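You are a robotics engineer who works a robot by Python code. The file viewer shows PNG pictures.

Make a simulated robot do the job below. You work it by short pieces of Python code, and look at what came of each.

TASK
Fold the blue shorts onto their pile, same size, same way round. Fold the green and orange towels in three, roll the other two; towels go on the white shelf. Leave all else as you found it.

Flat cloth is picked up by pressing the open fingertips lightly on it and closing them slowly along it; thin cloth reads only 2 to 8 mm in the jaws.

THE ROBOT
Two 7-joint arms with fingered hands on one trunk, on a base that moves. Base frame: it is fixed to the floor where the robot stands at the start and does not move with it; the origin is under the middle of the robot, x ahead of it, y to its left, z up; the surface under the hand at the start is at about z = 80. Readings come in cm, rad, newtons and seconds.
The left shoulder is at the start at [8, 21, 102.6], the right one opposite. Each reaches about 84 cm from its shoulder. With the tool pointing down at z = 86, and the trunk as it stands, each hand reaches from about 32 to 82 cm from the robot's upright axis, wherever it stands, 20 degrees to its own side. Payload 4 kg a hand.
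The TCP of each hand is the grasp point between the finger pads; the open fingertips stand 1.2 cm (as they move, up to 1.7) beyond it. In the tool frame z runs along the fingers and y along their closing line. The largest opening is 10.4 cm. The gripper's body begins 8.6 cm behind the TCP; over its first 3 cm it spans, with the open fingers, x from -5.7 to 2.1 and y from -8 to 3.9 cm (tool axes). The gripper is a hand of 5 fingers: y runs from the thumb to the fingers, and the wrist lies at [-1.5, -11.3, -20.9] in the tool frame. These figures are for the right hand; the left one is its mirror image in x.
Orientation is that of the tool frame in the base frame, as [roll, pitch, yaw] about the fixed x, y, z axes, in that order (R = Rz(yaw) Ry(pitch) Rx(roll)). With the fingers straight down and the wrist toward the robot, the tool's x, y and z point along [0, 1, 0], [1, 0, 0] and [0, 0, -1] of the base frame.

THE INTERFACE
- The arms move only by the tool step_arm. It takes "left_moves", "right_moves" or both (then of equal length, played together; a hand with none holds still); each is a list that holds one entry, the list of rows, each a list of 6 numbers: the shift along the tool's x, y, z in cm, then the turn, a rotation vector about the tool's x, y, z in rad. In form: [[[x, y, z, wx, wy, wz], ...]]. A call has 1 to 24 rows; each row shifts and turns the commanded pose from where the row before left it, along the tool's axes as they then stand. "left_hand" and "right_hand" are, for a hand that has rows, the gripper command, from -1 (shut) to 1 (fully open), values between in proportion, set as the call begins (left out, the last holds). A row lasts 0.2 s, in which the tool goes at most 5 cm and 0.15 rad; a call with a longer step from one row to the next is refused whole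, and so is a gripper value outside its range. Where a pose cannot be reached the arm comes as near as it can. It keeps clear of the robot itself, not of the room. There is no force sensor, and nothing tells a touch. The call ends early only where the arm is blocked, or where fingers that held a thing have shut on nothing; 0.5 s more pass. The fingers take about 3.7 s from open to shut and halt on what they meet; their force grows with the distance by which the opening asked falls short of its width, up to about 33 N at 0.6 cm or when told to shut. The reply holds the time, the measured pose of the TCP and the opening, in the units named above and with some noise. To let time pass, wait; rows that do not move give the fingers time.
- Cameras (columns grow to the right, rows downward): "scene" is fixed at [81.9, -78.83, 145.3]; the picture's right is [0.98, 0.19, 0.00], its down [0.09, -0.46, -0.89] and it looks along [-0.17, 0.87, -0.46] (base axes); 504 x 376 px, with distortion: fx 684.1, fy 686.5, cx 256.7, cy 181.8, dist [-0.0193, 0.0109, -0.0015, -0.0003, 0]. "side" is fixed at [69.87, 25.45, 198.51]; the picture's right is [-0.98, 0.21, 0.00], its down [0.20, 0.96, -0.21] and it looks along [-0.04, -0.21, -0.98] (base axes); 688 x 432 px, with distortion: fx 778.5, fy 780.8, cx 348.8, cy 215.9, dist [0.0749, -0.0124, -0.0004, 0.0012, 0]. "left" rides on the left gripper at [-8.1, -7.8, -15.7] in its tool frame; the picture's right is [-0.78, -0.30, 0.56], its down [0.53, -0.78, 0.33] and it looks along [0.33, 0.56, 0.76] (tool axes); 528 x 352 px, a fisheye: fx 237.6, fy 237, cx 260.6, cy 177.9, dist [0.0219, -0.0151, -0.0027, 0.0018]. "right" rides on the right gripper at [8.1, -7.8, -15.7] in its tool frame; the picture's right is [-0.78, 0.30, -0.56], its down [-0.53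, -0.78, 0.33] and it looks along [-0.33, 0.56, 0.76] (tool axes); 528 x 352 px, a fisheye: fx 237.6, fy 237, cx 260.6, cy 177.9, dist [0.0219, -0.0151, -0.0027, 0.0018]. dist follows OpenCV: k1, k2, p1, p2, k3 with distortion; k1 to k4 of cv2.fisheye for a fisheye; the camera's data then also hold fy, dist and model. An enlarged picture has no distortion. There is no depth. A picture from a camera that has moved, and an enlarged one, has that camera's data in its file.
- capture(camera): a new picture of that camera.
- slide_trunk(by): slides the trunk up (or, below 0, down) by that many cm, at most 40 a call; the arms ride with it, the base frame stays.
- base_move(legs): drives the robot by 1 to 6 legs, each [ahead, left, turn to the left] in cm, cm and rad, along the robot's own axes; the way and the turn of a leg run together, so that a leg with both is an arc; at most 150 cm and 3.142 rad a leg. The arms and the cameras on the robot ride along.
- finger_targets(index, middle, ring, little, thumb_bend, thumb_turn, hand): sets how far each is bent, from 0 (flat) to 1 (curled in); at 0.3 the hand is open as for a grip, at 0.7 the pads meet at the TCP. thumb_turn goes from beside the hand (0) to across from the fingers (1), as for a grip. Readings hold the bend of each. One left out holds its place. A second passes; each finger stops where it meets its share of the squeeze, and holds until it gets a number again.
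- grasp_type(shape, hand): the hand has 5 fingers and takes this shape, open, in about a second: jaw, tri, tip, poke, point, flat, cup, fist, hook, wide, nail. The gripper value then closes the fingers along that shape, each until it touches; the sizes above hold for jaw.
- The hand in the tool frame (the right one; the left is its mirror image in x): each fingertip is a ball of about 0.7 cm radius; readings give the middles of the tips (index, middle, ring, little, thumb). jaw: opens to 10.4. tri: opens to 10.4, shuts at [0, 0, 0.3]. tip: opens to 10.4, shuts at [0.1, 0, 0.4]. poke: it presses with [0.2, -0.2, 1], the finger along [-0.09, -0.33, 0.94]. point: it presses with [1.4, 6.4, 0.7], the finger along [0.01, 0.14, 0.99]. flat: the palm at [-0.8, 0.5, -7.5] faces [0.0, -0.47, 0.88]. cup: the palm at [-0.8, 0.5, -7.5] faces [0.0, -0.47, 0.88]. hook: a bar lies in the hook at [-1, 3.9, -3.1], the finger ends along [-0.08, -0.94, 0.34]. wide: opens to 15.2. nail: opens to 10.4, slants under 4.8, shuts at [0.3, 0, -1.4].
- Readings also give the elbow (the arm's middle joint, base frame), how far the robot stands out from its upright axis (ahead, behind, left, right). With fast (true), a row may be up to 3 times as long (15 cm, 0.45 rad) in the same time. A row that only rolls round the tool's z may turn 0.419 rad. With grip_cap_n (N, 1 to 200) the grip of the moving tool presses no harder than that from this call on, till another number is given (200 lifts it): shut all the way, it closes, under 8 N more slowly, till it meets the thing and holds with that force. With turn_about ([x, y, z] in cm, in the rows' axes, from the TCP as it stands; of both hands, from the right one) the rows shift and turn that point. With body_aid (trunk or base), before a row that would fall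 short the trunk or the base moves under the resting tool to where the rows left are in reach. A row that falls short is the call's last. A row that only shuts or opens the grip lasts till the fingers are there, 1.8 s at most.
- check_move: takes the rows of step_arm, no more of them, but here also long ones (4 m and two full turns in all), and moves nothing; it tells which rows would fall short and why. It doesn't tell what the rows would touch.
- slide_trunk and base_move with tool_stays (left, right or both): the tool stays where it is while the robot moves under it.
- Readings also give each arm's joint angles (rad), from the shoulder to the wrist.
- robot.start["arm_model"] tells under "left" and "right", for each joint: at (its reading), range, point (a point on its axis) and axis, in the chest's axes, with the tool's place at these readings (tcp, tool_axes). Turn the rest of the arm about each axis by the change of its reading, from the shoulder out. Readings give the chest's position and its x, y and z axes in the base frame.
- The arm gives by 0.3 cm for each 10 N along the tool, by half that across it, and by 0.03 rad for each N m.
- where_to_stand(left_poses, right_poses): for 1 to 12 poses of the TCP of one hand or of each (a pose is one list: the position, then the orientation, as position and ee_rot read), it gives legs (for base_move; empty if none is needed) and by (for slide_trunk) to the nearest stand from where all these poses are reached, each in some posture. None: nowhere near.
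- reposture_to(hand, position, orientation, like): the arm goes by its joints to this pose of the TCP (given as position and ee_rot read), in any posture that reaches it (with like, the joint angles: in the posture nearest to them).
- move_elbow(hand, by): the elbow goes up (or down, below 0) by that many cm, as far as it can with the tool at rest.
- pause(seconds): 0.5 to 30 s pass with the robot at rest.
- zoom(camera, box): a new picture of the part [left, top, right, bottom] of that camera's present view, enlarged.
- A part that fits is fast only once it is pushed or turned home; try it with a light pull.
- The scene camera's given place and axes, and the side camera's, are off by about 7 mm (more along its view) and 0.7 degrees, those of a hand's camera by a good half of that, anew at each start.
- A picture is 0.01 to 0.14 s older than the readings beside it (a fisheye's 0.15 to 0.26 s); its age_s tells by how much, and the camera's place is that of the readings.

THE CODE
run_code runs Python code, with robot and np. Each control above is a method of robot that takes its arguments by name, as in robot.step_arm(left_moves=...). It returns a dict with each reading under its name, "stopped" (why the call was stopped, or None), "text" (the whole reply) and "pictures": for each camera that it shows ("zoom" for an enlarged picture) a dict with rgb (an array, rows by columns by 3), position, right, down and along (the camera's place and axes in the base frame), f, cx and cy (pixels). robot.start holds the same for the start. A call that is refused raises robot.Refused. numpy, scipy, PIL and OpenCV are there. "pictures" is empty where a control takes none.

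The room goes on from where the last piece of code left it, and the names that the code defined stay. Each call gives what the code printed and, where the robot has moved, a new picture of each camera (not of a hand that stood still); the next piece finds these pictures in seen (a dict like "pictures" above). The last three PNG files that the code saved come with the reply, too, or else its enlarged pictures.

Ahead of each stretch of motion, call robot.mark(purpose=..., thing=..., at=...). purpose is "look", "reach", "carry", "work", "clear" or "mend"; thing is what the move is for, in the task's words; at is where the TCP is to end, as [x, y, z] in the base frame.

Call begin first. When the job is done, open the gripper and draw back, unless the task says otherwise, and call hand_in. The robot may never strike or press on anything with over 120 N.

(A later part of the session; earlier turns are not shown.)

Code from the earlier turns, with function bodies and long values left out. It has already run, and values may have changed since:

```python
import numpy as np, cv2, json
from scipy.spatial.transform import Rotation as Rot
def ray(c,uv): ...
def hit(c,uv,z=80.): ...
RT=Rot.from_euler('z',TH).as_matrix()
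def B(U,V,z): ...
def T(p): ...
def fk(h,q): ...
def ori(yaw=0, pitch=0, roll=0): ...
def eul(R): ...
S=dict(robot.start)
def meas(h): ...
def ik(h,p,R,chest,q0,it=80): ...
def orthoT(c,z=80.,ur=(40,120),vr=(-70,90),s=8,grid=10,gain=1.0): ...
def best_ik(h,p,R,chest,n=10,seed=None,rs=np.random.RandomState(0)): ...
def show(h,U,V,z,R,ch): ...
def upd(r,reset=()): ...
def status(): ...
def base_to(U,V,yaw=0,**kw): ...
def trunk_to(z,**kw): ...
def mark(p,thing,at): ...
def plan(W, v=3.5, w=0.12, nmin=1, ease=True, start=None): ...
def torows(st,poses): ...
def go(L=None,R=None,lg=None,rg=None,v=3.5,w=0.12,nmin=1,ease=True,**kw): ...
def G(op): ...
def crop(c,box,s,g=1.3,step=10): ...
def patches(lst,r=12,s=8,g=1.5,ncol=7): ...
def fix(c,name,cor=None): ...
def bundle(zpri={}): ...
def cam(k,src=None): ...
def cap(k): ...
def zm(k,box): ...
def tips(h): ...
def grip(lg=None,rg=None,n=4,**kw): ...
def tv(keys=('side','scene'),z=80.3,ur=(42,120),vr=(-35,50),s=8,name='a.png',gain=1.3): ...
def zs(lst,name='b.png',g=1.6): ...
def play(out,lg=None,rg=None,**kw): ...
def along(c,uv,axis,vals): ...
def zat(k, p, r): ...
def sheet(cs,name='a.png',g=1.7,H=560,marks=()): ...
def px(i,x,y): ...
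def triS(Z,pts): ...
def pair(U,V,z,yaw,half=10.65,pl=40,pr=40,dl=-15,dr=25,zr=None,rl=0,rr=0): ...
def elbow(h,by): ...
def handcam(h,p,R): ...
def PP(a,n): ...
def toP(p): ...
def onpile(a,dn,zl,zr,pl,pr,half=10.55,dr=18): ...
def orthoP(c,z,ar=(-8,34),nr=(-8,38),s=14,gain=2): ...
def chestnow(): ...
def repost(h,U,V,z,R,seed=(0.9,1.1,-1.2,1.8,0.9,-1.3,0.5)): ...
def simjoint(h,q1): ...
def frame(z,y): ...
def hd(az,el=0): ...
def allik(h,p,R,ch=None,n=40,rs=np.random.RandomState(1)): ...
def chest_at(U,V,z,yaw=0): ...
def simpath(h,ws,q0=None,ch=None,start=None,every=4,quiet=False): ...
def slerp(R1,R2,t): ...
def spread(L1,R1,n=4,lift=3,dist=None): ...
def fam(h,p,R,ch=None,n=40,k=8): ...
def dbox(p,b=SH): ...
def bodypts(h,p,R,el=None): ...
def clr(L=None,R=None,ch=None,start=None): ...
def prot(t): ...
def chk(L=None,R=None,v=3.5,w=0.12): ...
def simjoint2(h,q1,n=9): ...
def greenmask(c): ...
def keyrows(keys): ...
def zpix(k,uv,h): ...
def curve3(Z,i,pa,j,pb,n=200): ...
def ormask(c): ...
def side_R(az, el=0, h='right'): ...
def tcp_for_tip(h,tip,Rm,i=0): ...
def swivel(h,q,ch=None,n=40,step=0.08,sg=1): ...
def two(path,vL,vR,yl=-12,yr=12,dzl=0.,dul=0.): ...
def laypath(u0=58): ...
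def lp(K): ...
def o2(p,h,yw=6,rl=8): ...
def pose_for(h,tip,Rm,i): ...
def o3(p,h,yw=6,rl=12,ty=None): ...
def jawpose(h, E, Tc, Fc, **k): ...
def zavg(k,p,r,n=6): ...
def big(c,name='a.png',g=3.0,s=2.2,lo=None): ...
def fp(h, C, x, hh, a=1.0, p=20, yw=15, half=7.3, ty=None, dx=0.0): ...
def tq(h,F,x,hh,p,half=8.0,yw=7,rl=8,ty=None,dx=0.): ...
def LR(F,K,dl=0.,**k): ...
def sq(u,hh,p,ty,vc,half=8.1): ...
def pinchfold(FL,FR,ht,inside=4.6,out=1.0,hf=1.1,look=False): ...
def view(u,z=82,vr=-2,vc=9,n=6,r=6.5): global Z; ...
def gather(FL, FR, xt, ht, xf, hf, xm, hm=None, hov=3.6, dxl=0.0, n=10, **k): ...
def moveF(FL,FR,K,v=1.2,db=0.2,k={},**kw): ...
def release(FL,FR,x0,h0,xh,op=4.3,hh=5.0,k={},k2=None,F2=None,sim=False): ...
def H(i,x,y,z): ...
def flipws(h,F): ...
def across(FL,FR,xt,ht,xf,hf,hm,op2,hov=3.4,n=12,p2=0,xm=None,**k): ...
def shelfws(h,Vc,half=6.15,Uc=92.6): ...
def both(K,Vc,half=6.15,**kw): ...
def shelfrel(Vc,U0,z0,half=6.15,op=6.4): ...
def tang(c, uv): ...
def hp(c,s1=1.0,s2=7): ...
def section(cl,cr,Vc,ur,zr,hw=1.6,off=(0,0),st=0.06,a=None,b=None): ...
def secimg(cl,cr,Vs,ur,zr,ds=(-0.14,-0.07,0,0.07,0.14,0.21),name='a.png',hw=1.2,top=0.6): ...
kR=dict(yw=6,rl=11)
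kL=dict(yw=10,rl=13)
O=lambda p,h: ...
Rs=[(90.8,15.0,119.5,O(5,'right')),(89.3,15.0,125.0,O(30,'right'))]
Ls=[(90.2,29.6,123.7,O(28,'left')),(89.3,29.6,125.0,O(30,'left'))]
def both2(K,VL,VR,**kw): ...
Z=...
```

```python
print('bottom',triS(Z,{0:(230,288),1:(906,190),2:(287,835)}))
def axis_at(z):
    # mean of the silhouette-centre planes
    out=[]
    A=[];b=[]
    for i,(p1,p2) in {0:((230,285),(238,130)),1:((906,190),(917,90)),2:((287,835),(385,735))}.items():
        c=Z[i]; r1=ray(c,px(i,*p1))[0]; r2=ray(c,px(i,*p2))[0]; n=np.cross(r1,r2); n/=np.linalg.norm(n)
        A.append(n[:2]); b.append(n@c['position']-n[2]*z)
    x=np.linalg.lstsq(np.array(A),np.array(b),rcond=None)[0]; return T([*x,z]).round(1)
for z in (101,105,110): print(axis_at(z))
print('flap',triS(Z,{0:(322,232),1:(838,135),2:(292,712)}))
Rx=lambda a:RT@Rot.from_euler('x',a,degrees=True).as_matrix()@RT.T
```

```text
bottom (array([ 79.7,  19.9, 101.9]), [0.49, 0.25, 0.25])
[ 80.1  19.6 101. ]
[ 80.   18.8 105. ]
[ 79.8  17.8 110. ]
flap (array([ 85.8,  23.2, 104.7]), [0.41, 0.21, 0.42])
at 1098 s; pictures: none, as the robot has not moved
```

```python
kL=dict(yw=6,rl=11)
Rs_=Rx(-90)@o3(4,'left',ty=0,**kL)
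print((RT.T@Rs_).round(2))
pre=[(77.5,31,115,Rx(-45)@o3(18,'left',ty=0,**kL)),(79.0,29,108.2,Rx(-85)@o3(6,'left',ty=0,**kL)),(79.7,25.5,107.6,Rs_)]
gr_=[(80.1,17.4,107.0,Rs_)]
def swing(a,p,du=0):
    r=13.8; t=np.radians(a); return (80.2+du,14.6+r*np.cos(t),120.5-r*np.sin(t),Rx(-a*90/78.5)@o3(p,'left',ty=0,**kL))
sw=[swing(60,8),swing(40,16,0.2),swing(20,26,0.5),swing(0,38,1.2)]
q,mm,me=simpath('left',pre+gr_+sw,every=3); print(mm,me)
chk(L=pre+gr_+sw); clr(L=pre+gr_+sw)
```

```text
[[ 0.1   0.99  0.05]
 [-0.19  0.07 -0.98]
 [-0.98  0.09  0.2 ]]
  [ 81.  30. 120.] [-0.3   0.1  -0.07  2.11 -0.09 -0.97  0.38] e0.0 elbow [ 40.  46. 111.]
  [ 79.  31. 118.] [-0.2  -0.07  0.03  2.13  0.33 -0.86  0.35] e0.0 elbow [ 35.  47. 111.]
  [ 78.  31. 115.] [-0.14 -0.16  0.12  2.01  0.84 -0.78  0.2 ] e0.0 elbow [ 32.  47. 112.]
  [ 78.  31. 112.] [-0.11 -0.14  0.19  1.69  1.5  -0.82 -0.22] e0.0 elbow [ 33.  47. 112.]
  [ 79.  29. 108.] [-0.1  -0.01  0.17  1.26  1.96 -1.01 -0.49] e0.0 elbow [ 37.  46. 111.]
  [ 80.  18. 107.] [-0.32  0.13  0.01  1.02  2.37 -0.84 -0.82] e0.0 elbow [ 41.  46. 111.]
  [ 80.  21. 108.] [-0.23  0.02  0.01  1.36  1.83 -0.63 -0.47] e0.0 elbow [ 38.  47. 111.]
  [ 80.  24. 111.] [-0.21 -0.05  0.02  1.7   1.05 -0.58  0.08] e0.0 elbow [ 36.  47. 111.]
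  [ 81.  27. 114.] [-0.23 -0.04 -0.03  1.94  0.35 -0.69  0.47] e0.0 elbow [ 36.  47. 111.]
  [ 81.  28. 117.] [-0.31  0.02 -0.11  2.06 -0.17 -0.84  0.62] e0.0 elbow [ 38.  47. 111.]
  [ 81.  28. 120.] [-0.38  0.09 -0.18  2.08 -0.47 -0.94  0.61] e0.0 elbow [ 40.  47. 111.]
0.4245413341426225 0.019667609229159496
31 rows; every row is in reach
left shelf clr [8.7 6.6 5.7 5.3 5.3 5.7 4.  3.  2.9 6.  9.9] min 2.8 | table clr min 14.9
at 1098 s; pictures: scene, side
```

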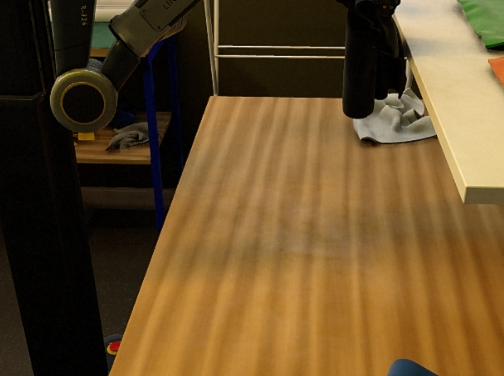

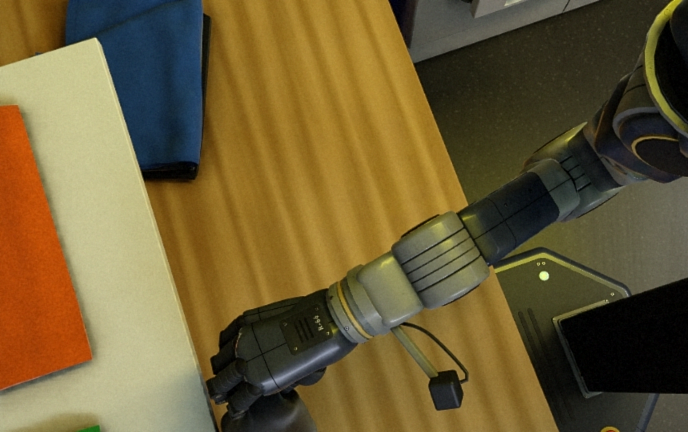

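```python
mark('mend','dark grey towel',gr_[0][:3])
go(L=pre,v=2.0,lg=G(6.9))
status(); print(tips('left'))
Z=[zavg('scene',(81,19,108),10,6),zavg('left',(81,20,107),10,3),zavg('right',(81,20,108),11,3)]; sheet(Z,g=3.0)
```

```text
t=1101.2 base U,V=31.4,25.5 yaw 0.2 chest z 140.9
left T [ 79.59  25.33 107.63] cmd-err [-0.11 -0.17  0.03] rot err 0.003 open 6.75 q [-0.15  0.05  0.09  1.12  2.14 -0.99 -0.61] elbow [ 39.  46. 111.]
right T [ 81.91  14.59 120.49] cmd-err [-0.09 -0.11 -0.01] rot err 0.005 open 1.2 q [ 0.77  0.1  -1.    2.18 -0.05 -0.99  0.33] elbow [ 40.   2. 111.]
[[ 83.63  25.4  108.71]
 [ 83.83  24.98 106.97]
 [ 84.07  24.98 105.42]
 [ 84.34  26.07 103.74]
 [ 75.35  24.76 107.32]]
at 1101 s; pictures: scene, left, side, a.png
```

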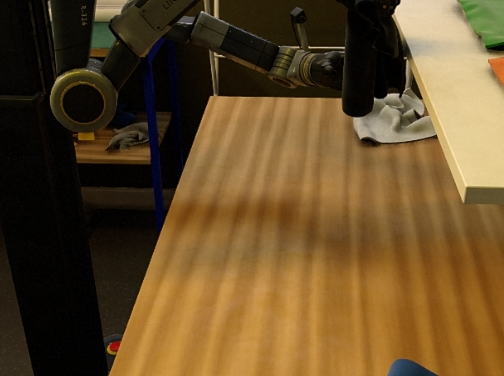

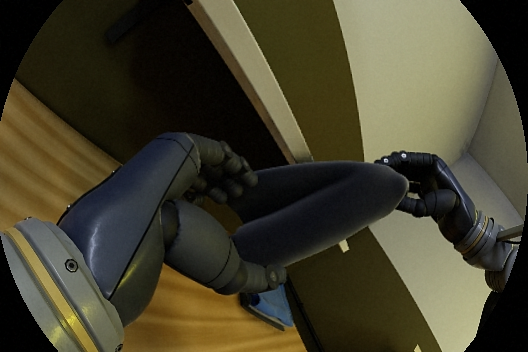

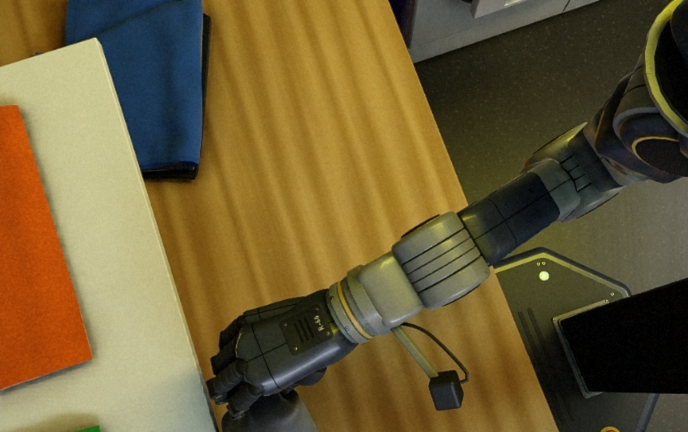

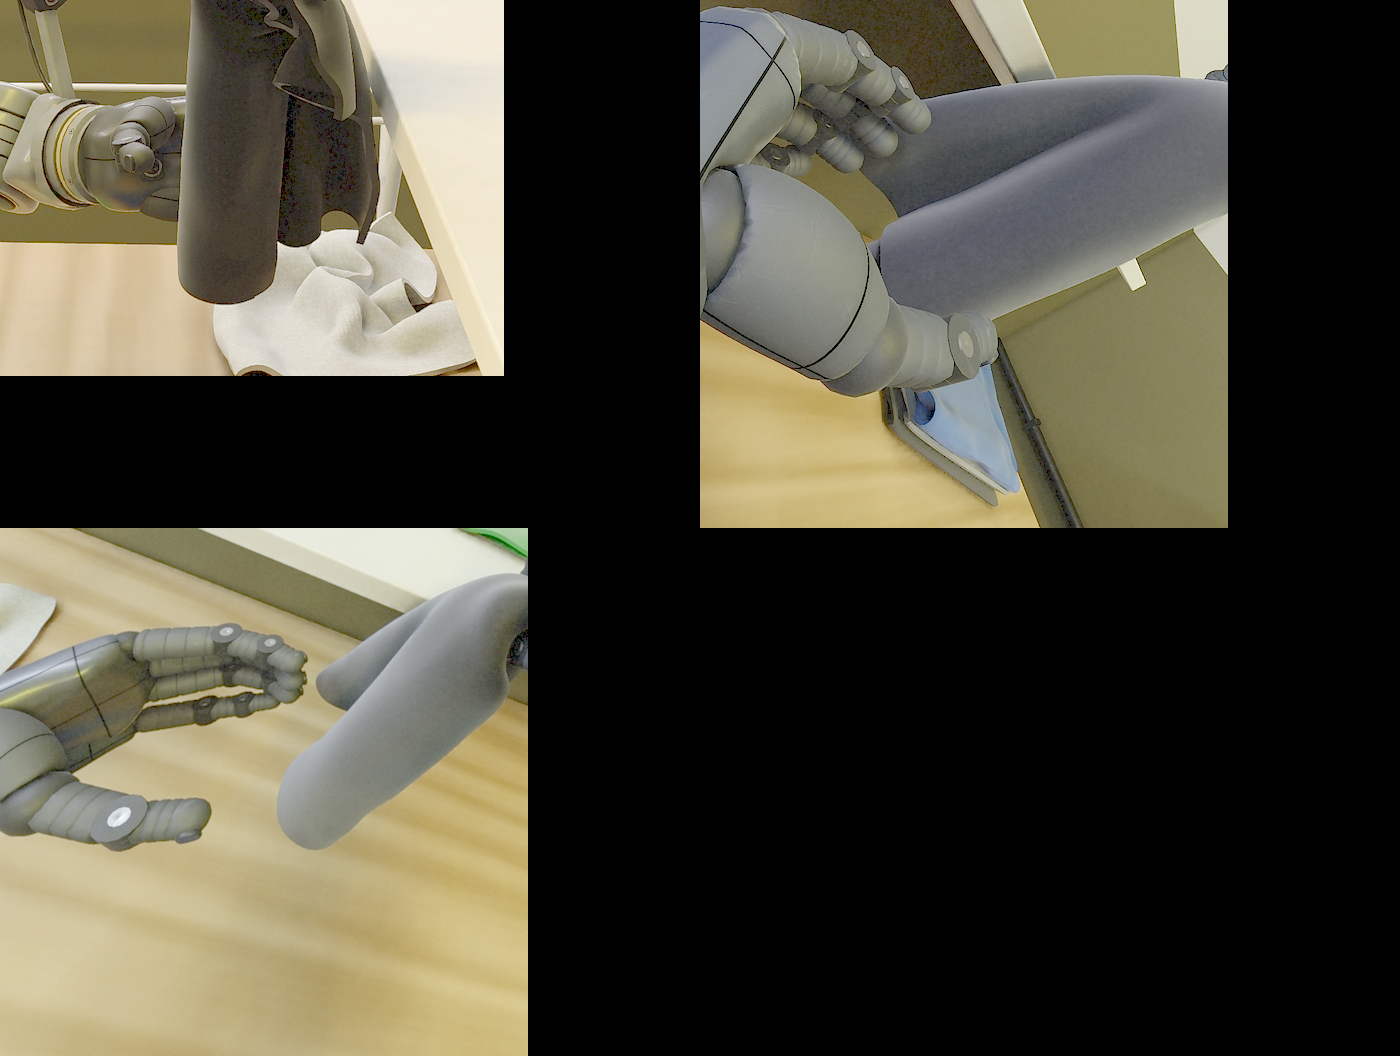

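```python
go(L=[(80.0,17.3,106.9,Rs_)],v=1.2)
print(tips('left'))
Z=[zavg('scene',(81,19,108),10,6),zavg('left',(81,18,107),9,3),zavg('right',(81,18,108),11,3)]; sheet(Z,g=3.0)
```

```text
[[ 83.96  17.22 108.09]
 [ 84.17  16.81 106.35]
 [ 84.41  16.81 104.81]
 [ 84.68  17.9  103.13]
 [ 75.69  16.59 106.69]]
at 1104 s; pictures: scene, left, side, a.png
```

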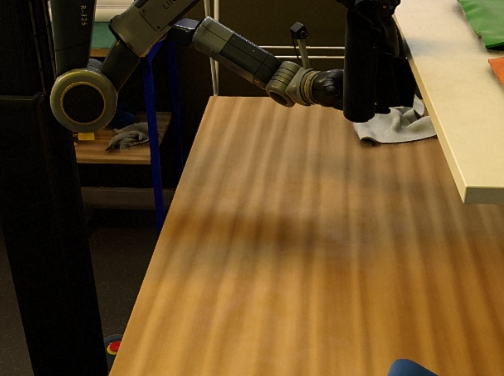

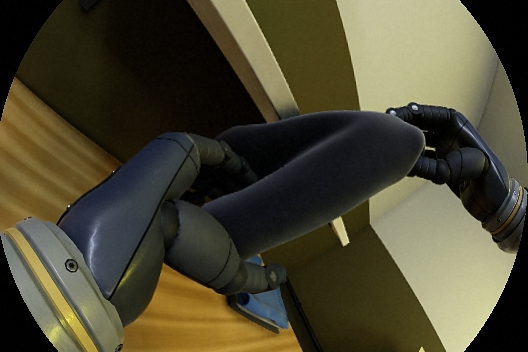

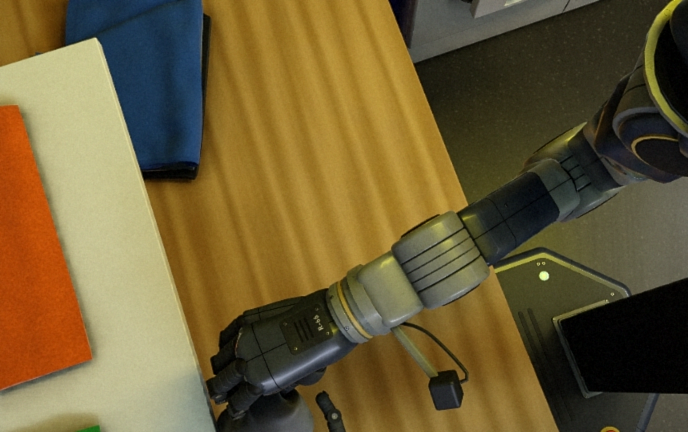

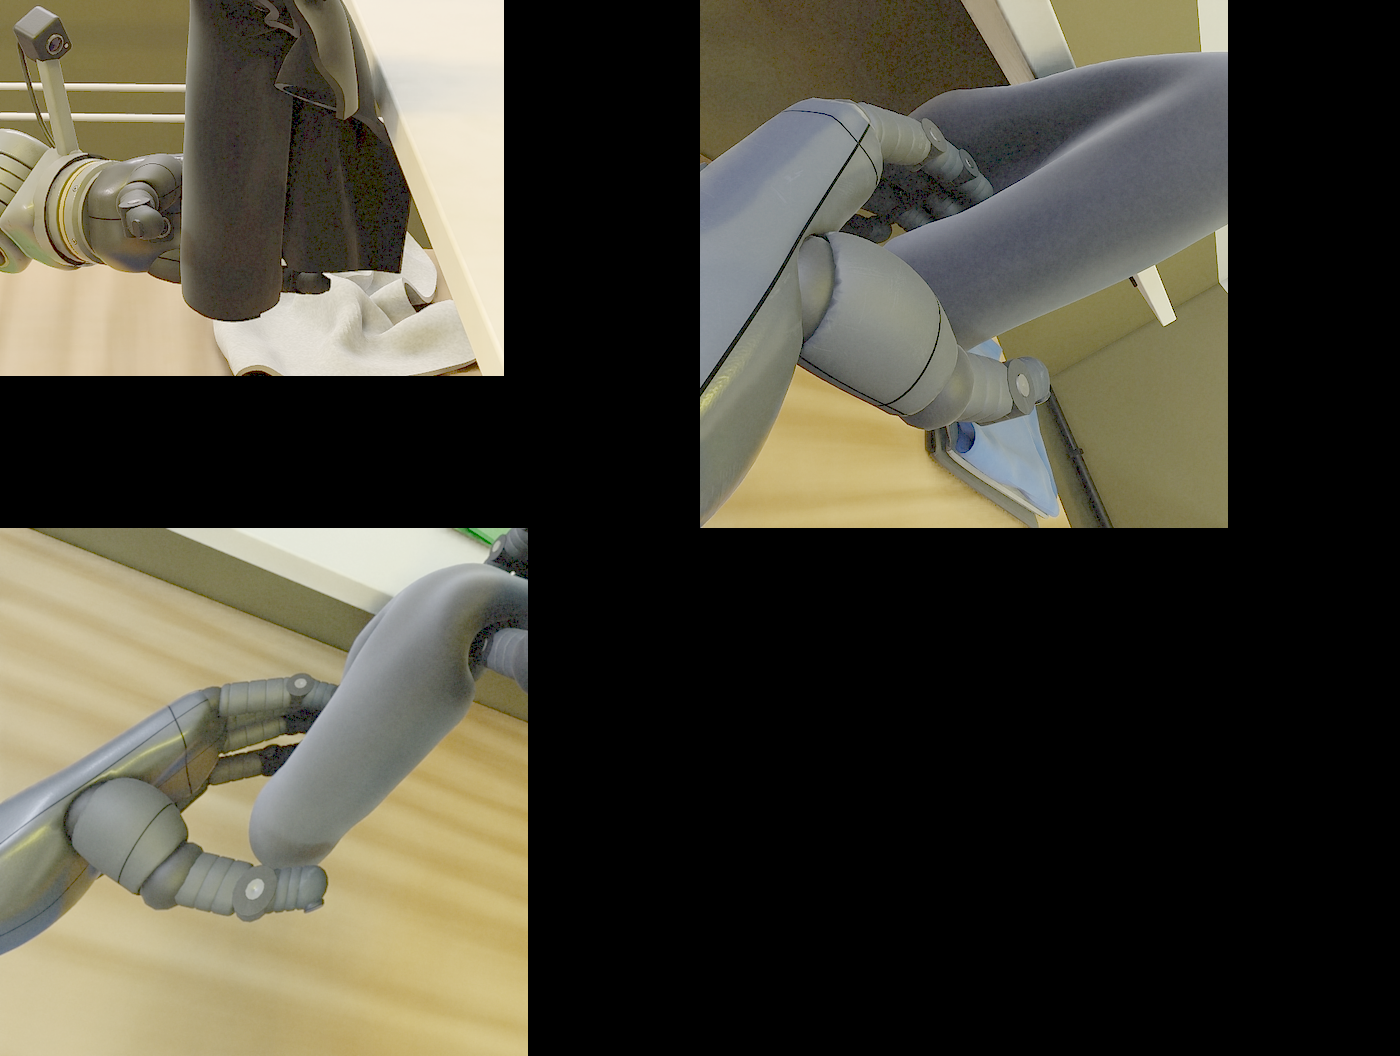

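```python
def axis_at(z,D):
    A=[];b=[]
    for i,(p1,p2) in D.items():
        c=Z[i]; r1=ray(c,px(i,*p1))[0]; r2=ray(c,px(i,*p2))[0]; n=np.cross(r1,r2); n/=np.linalg.norm(n)
        A.append(n[:2]); b.append(n@c['position']-n[2]*z)
    x=np.linalg.lstsq(np.array(A),np.array(b),rcond=None)[0]; return T([*x,z]).round(1)
D={0:((232,295),(237,130)),1:((945,285),(1100,210)),2:((300,815),(385,715))}
for z in (102,107,110): print(axis_at(z,D))
print(triS(Z,{0:(232,303),2:(292,826)}))
```

```text
[ 80.2  18.5 102. ]
[ 80.   17.9 107. ]
[ 79.8  17.5 110. ]
(array([ 80.3,  18.6, 101.8]), [0.01, 0.01])
at 1104 s; pictures: none, as the robot has not moved
```

```python
go(L=[(80.0,16.7,106.9,Rs_)],nmin=11,ease=False,lg=G(1.6))
print(tips('left'),S['left_opening'],S['right_opening'])
Z=[zavg('scene',(81,19,108),10,6),zavg('left',(81,18,107),9,3),zavg('right',(81,18,108),11,3)]; sheet(Z,g=3.0)
```

```text
[[ 81.07  16.25 107.81]
 [ 81.26  15.96 106.05]
 [ 80.84  16.02 104.32]
 [ 80.97  16.95 102.55]
 [ 78.2   16.15 106.93]] 1.01 1.2
at 1107 s; pictures: scene, left, side, a.png
```

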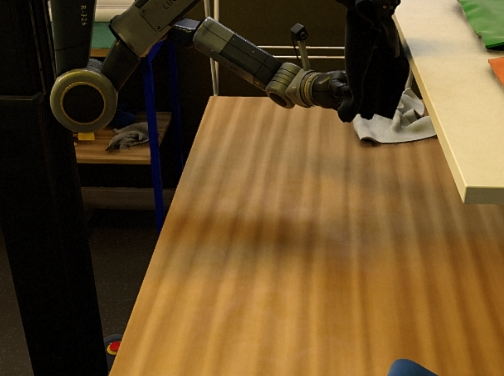

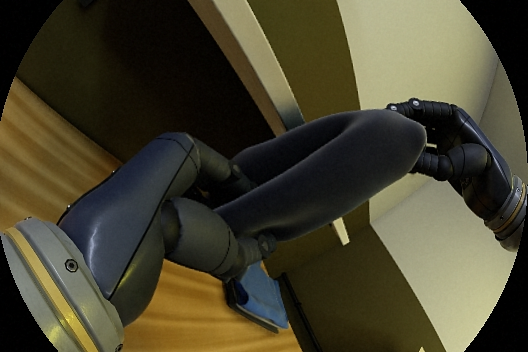

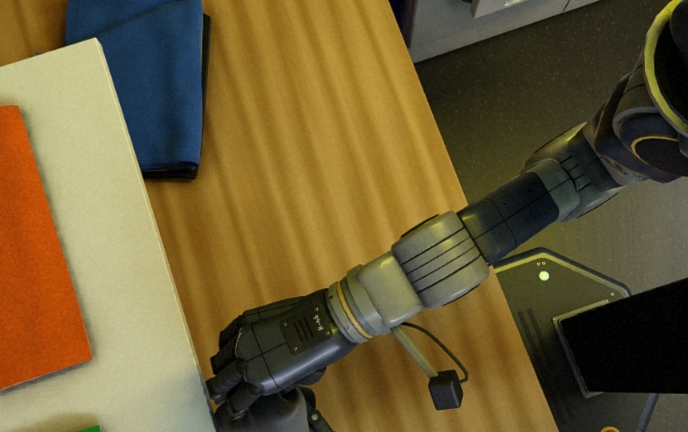

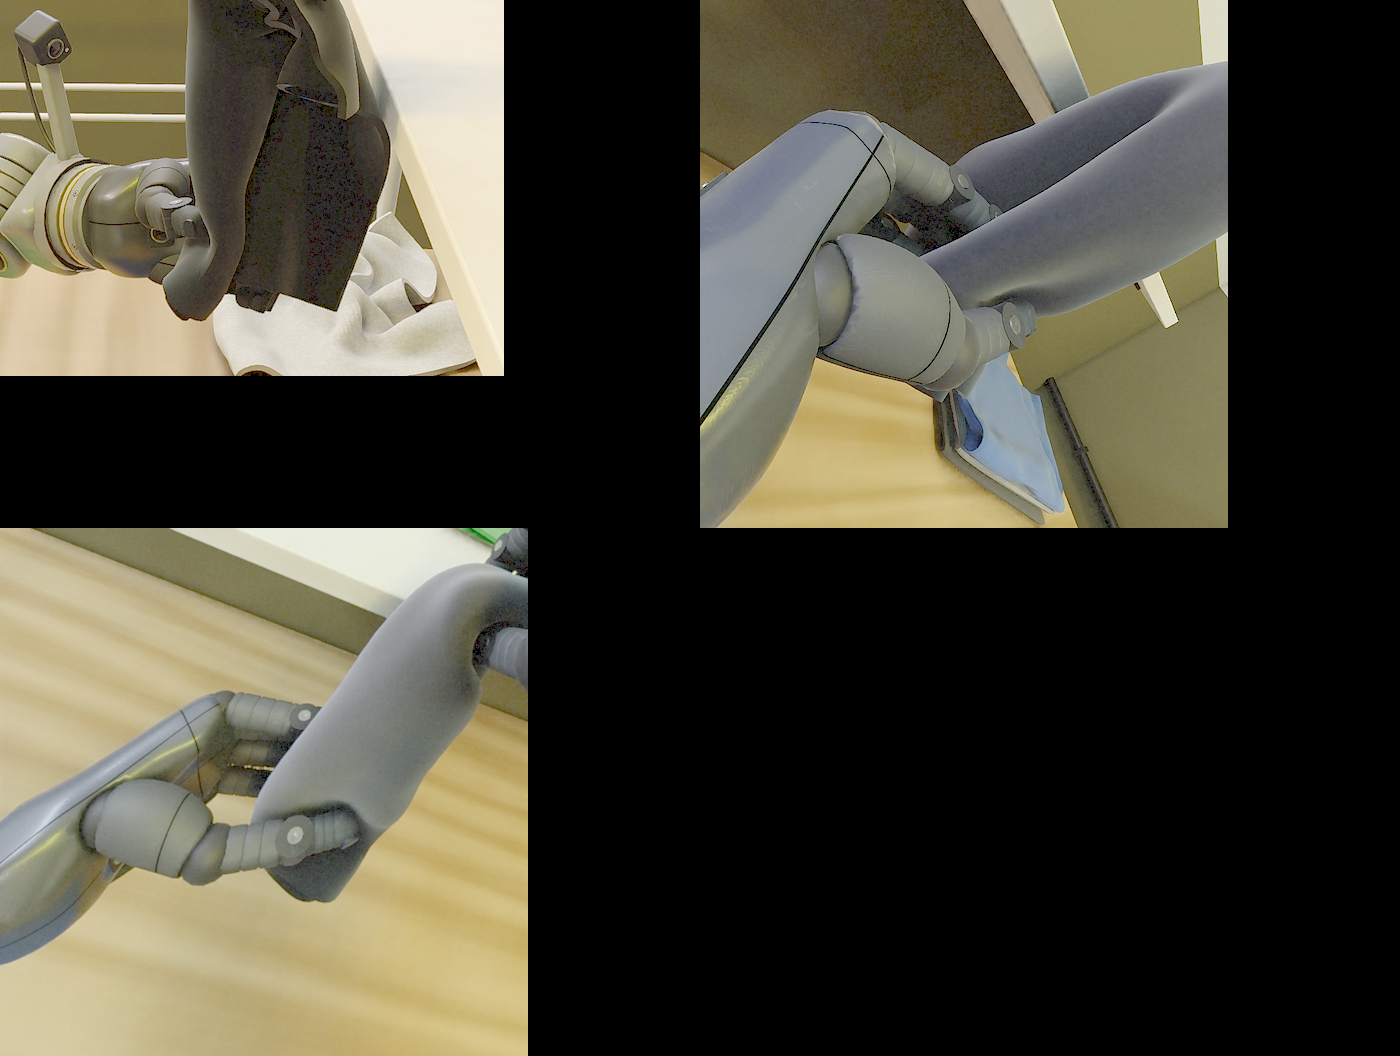

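```python
def swing(a,p,u,r):
    t=np.radians(a); return (u,14.6+r*np.cos(t),120.5-r*np.sin(t),Rx(-a*90/81)@o3(p,'left',ty=0,**kL))
sw=[swing(62,8,79.6,13.8),swing(41,16,79.6,13.9),swing(20,27,80.4,14.0),swing(0,40,81.8,14.2)]
if chk(L=sw) and clr(L=sw)>2:
    mark('mend','dark grey towel',sw[-1][:3]); go(L=sw,v=1.6,w=0.09)
status()
Z=[zavg('scene',(82,14,117),8,8),zavg('left',(82,22,117),12,3),zavg('right',(82,22,117),12,3),zat('side',(82,14,117),10)]; sheet(Z,g=3)
```

```text
16 rows; every row is in reach
left shelf clr [5.6 4.7 3.9 3.8 3.5 4.  6.3 9. ] min 3.5 | table clr min 15.9
t=1111.9 base U,V=31.4,25.5 yaw 0.2 chest z 140.9
left T [ 81.74  28.71 120.59] cmd-err [-0.06 -0.09  0.09] rot err 0.006 open 1.12 q [-0.36  0.07 -0.19  2.08 -0.52 -0.88  0.64] elbow [ 39.  47. 111.]
right T [ 81.91  14.58 120.5 ] cmd-err [-0.09 -0.12  0.  ] rot err 0.005 open 1.2 q [ 0.77  0.1  -1.    2.18 -0.05 -0.99  0.33] elbow [ 40.   2. 111.]
at 1112 s; pictures: scene, left, side, a.png
```

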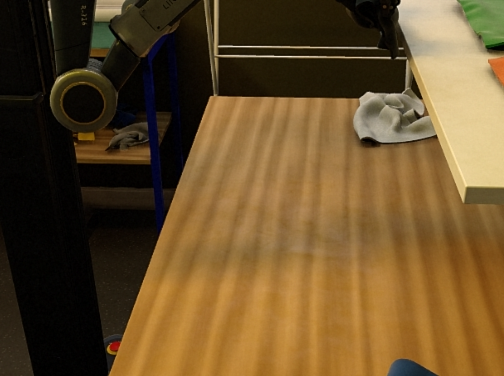

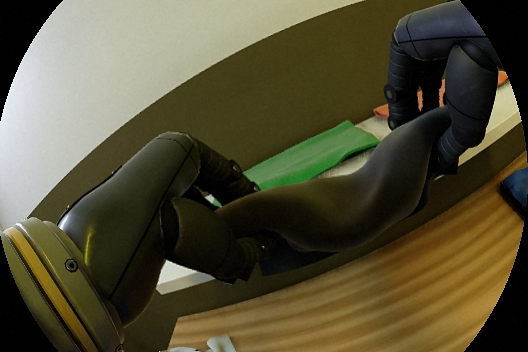

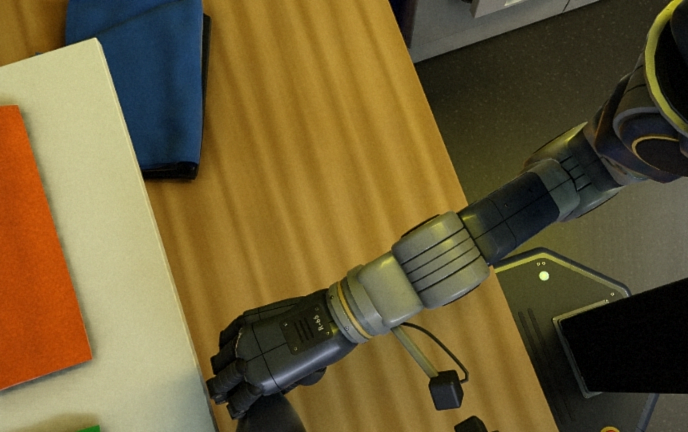

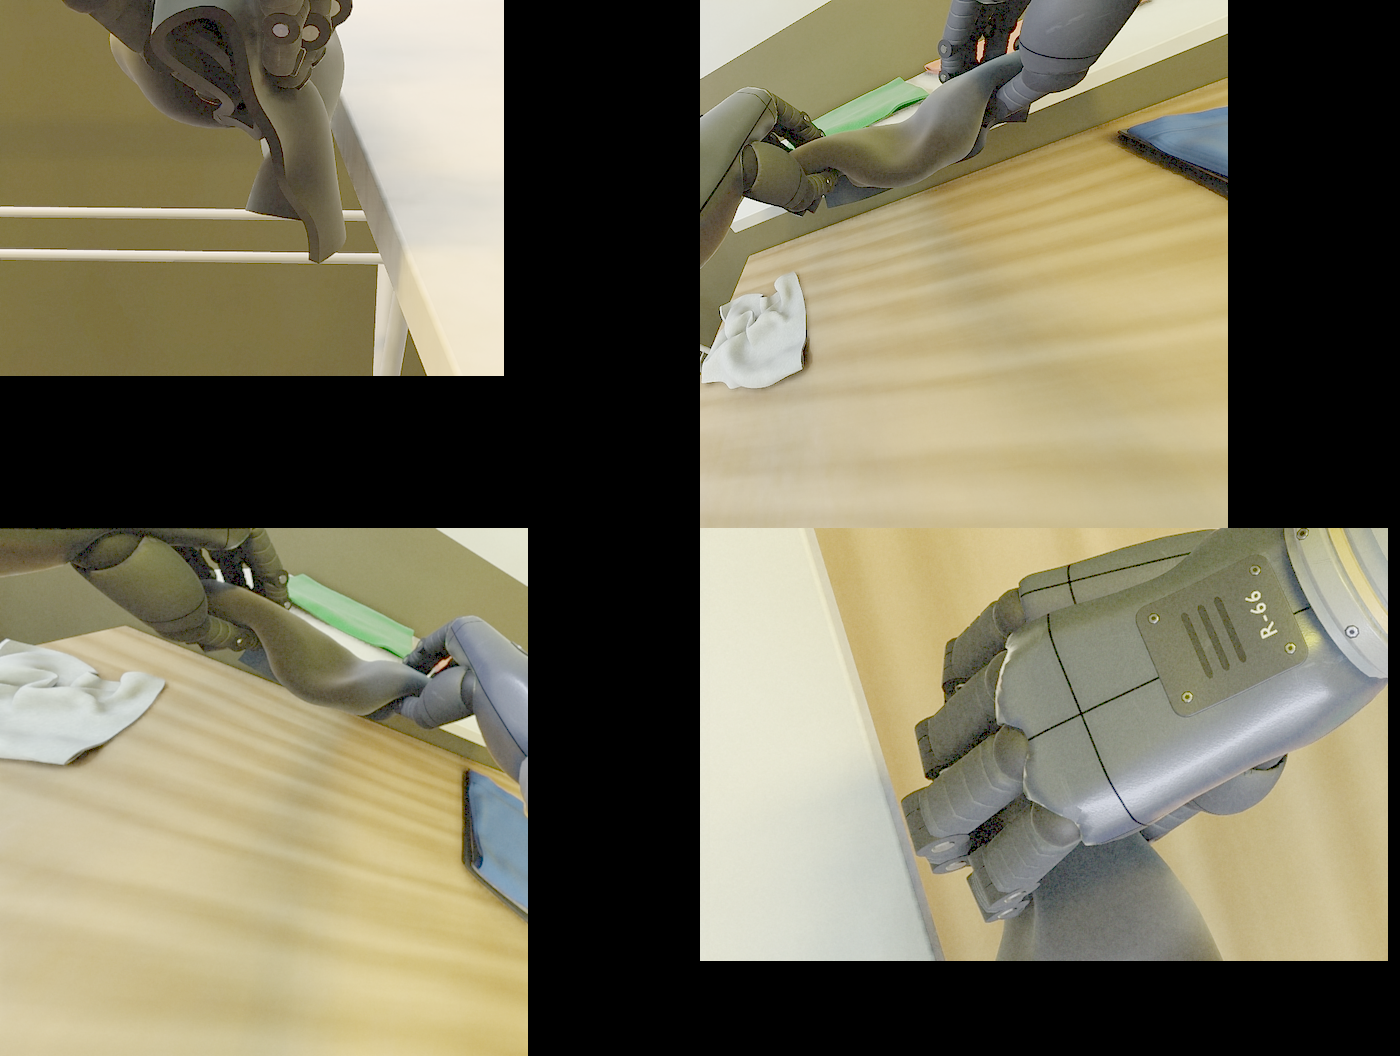

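```python
go(L=[(82.0,30.2,120.5,O(42,'left'))],v=0.6)
def HV(c,uv,V):
    a=T(c['position']); b=T(hit(c,uv,100.)); t=(V-a[1])/(b[1]-a[1]); return (a+t*(b-a)).round(1)
Z=[zavg('scene',(82,14,117),8,8),zavg('left',(82,22,117),11,3),zavg('right',(82,22,117),11,3)]; sheet(Z,g=3)
print(HV(Z[0],(210,128),21),HV(Z[0],(318,260),11),HV(Z[0],(250,208),25),S['left_opening'],S['right_opening'])
```

```text
[ 81.   21.  115.9] [ 84.1  11.  114.2] [ 83.   25.  111.8] 1.12 1.2
at 1114 s; pictures: scene, left, side, a.png
```

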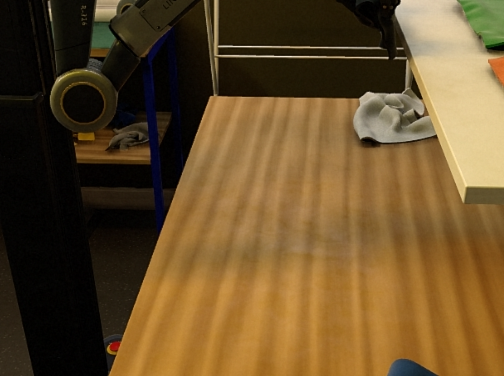

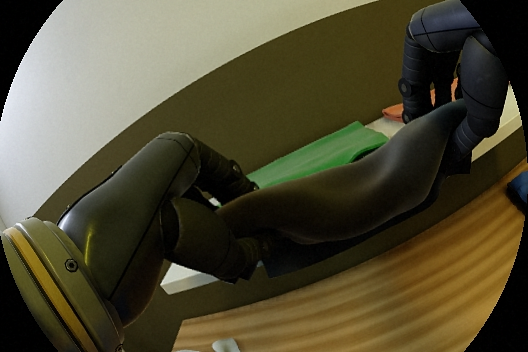

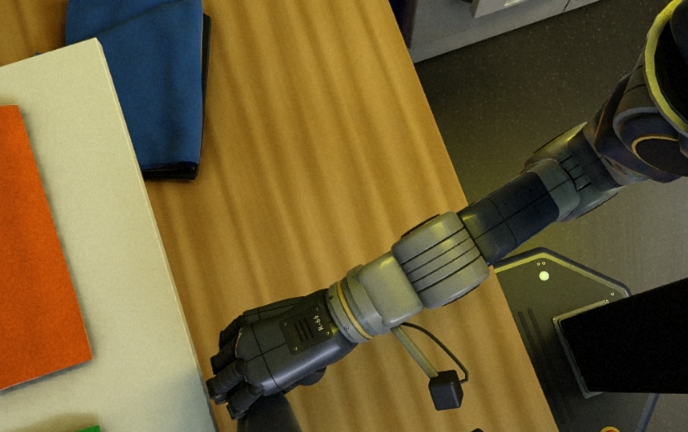

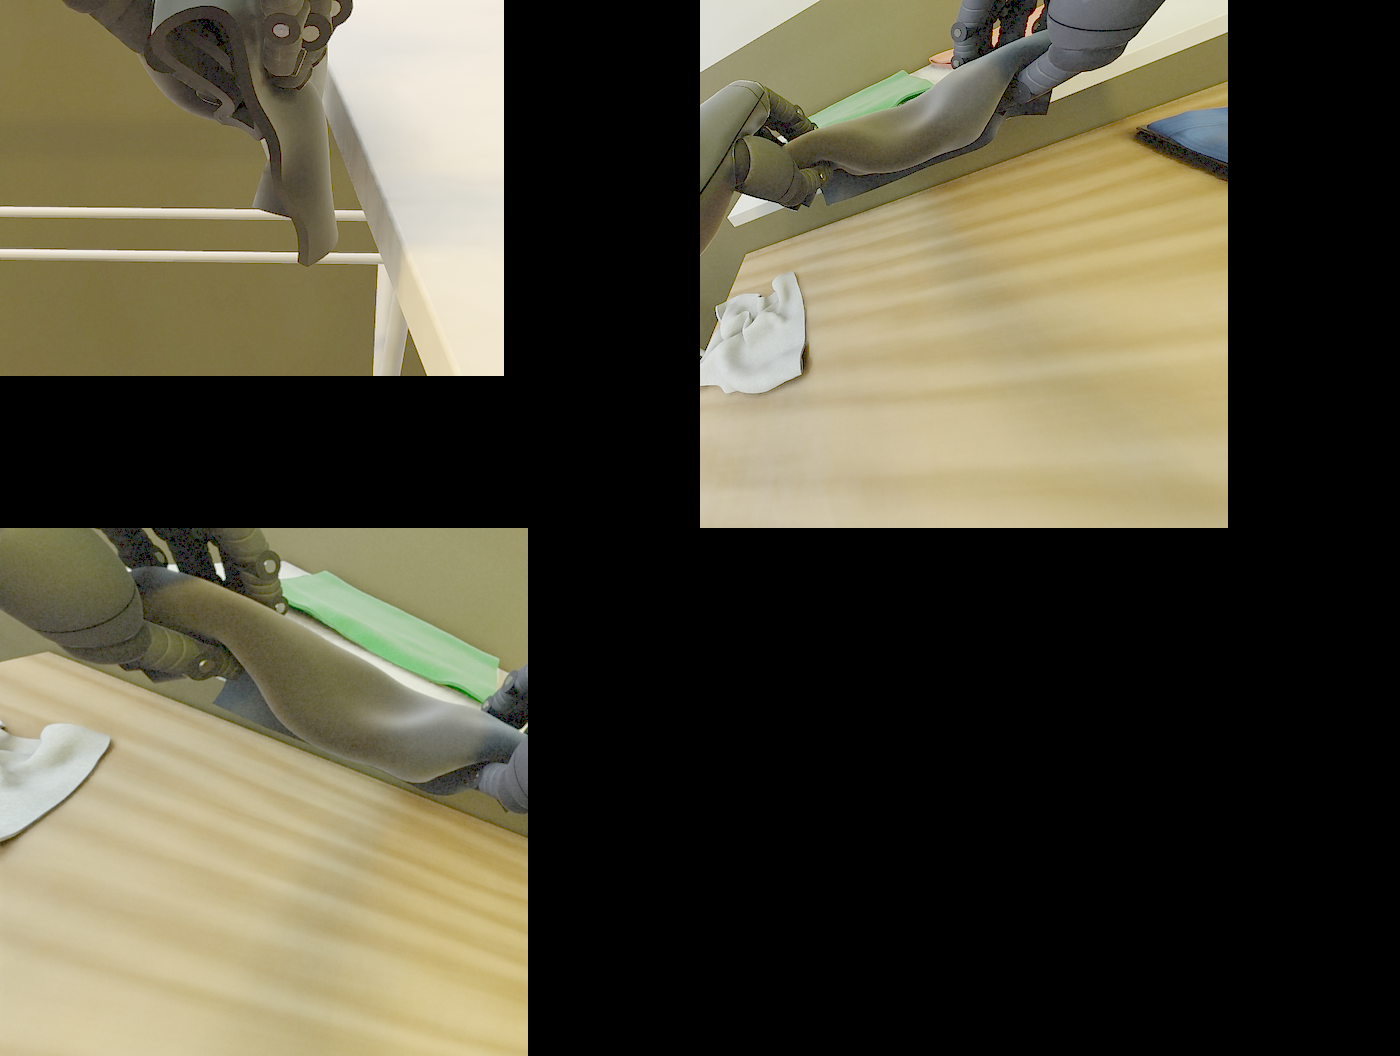

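```python
K=[(84.5,120.1),(88.5,119.8),(91.3,119.2),(93.0,118.6)]
Ls=[(u,30.6,z,O(p,'left')) for (u,z),p in zip(K,(43,44,45,45))]; Rs=[(u,14.6,z-0.1,O(p,'right')) for (u,z),p in zip(K,(35,36,37,37))]
if chk(L=Ls,R=Rs) and clr(L=Ls,R=Rs)>1:
    mark('carry','dark grey towel',Rs[-1][:3]); go(L=Ls,R=Rs,v=0.9)
status()
Z=[zavg('scene',(92,14,117.5),7,8),zavg('left',(91,22,117),11,3),zavg('right',(91,22,117),11,3)]; sheet(Z,g=3)
```

```text
5 rows; every row is in reach
left shelf clr [9.  8.2 5.8 3.8 3. ] min 3.0 | table clr min 25.6
right shelf clr [8.7 8.  6.3 4.5 3.8] min 3.8 | table clr min 25.6
t=1117.1 base U,V=31.4,25.5 yaw 0.2 chest z 141.0
left T [ 92.91  30.36 118.69] cmd-err [-0.09 -0.24  0.09] rot err 0.006 open 0.92 q [-0.26  0.27 -0.11  1.7  -0.4  -0.59  0.58] elbow [ 45.  45. 112.]
right T [ 92.92  14.39 118.5 ] cmd-err [-0.08 -0.21  0.  ] rot err 0.002 open 1.2 q [ 0.61  0.44 -0.92  1.78 -0.02 -0.77  0.58] elbow [ 48.  -3. 113.]
at 1117 s; pictures: scene, right, left, side, a.png
```

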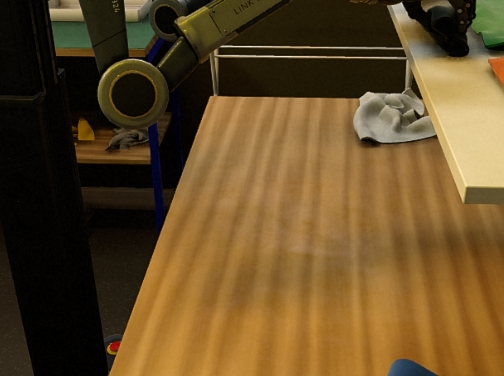

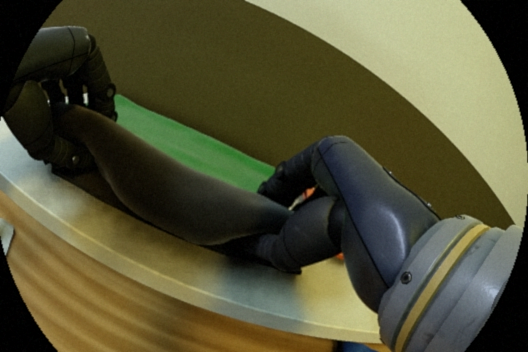

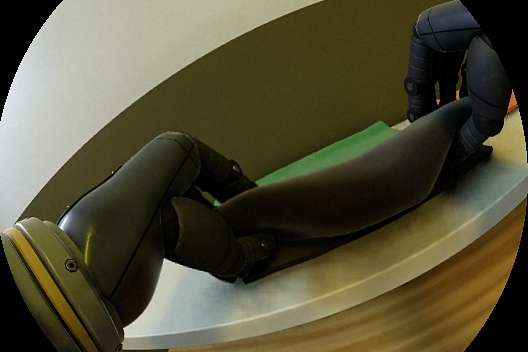

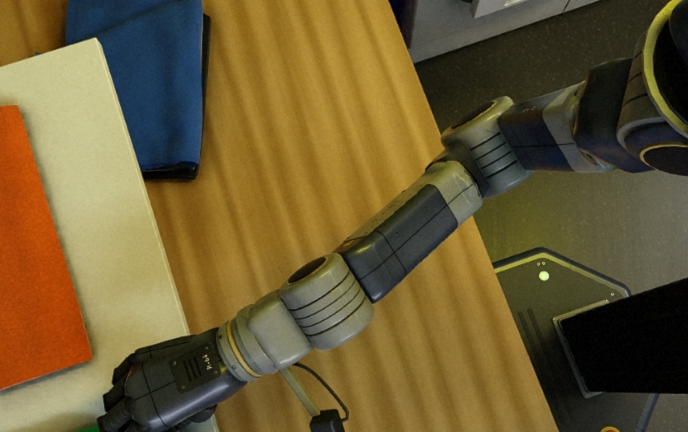

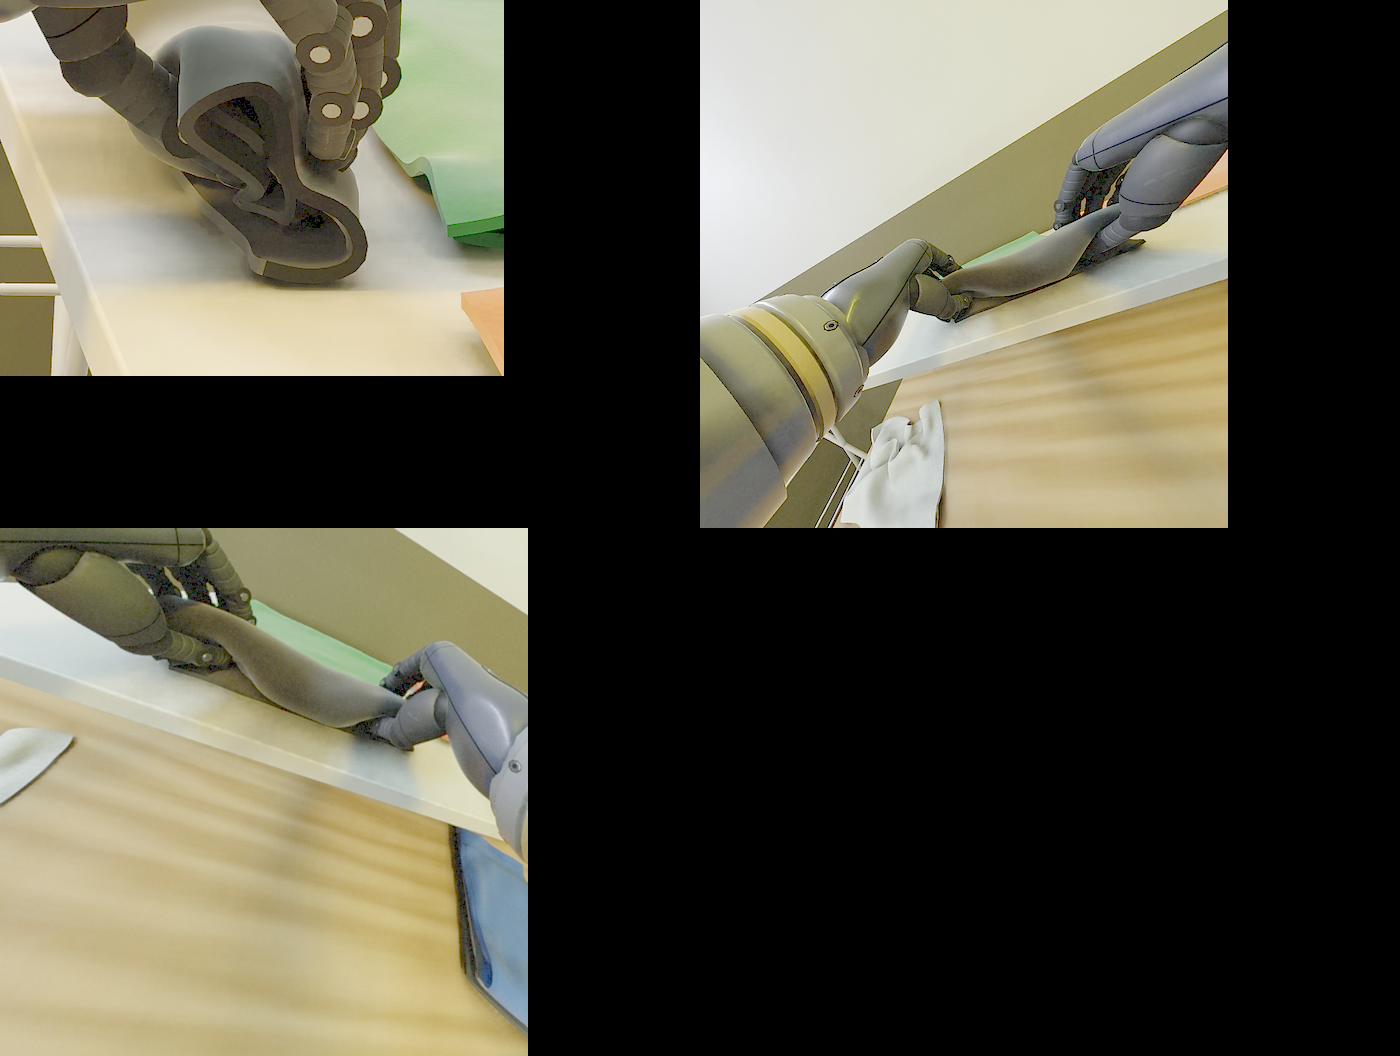

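```python
Ls=[(92.9,30.6,118.0,O(22,'left'))]; Rs=[(92.9,14.6,117.8,O(12,'right'))]
L2=[(92.7,30.6,118.2,O(15,'left'))]; R2=[(92.6,14.6,118.0,O(10,'right'))]
L3=[(92.3,30.6,123.5,O(15,'left')),(82,32,126,O(20,'left'))]; R3=[(92.2,14.6,123.5,O(10,'right')),(82,13,126,O(20,'right'))]
if chk(L=Ls+L2+L3,R=Rs+R2+R3) and clr(L=Ls+L2+L3,R=Rs+R2+R3)>1:
    go(L=Ls,R=Rs,v=0.8,w=0.08)
    mark('clear','dark grey towel',R3[-1][:3])
    go(L=L2,R=R2,nmin=12,ease=False,lg=G(7.8),rg=G(7.8))
    print(S['left_opening'],S['right_opening'])
    Z=[zavg('scene',(92,14,117.5),7,8),zavg('left',(91,22,117),11,3),zavg('right',(91,22,117),11,3)]; sheet(Z,g=3)
```

```text
11 rows; every row is in reach
left shelf clr [ 3.2  3.5  3.9  4.5  5.2  6.7 10.7 11.9 13.2 13.7 14.1] min 3.2 | table clr min 26.2
right shelf clr [ 3.9  4.2  4.7  5.2  5.3  6.5 10.6 12.1 13.2 13.7 14.1] min 3.9 | table clr min 28.4
7.81 7.67
at 1122 s; pictures: scene, right, left, side, a.png
```

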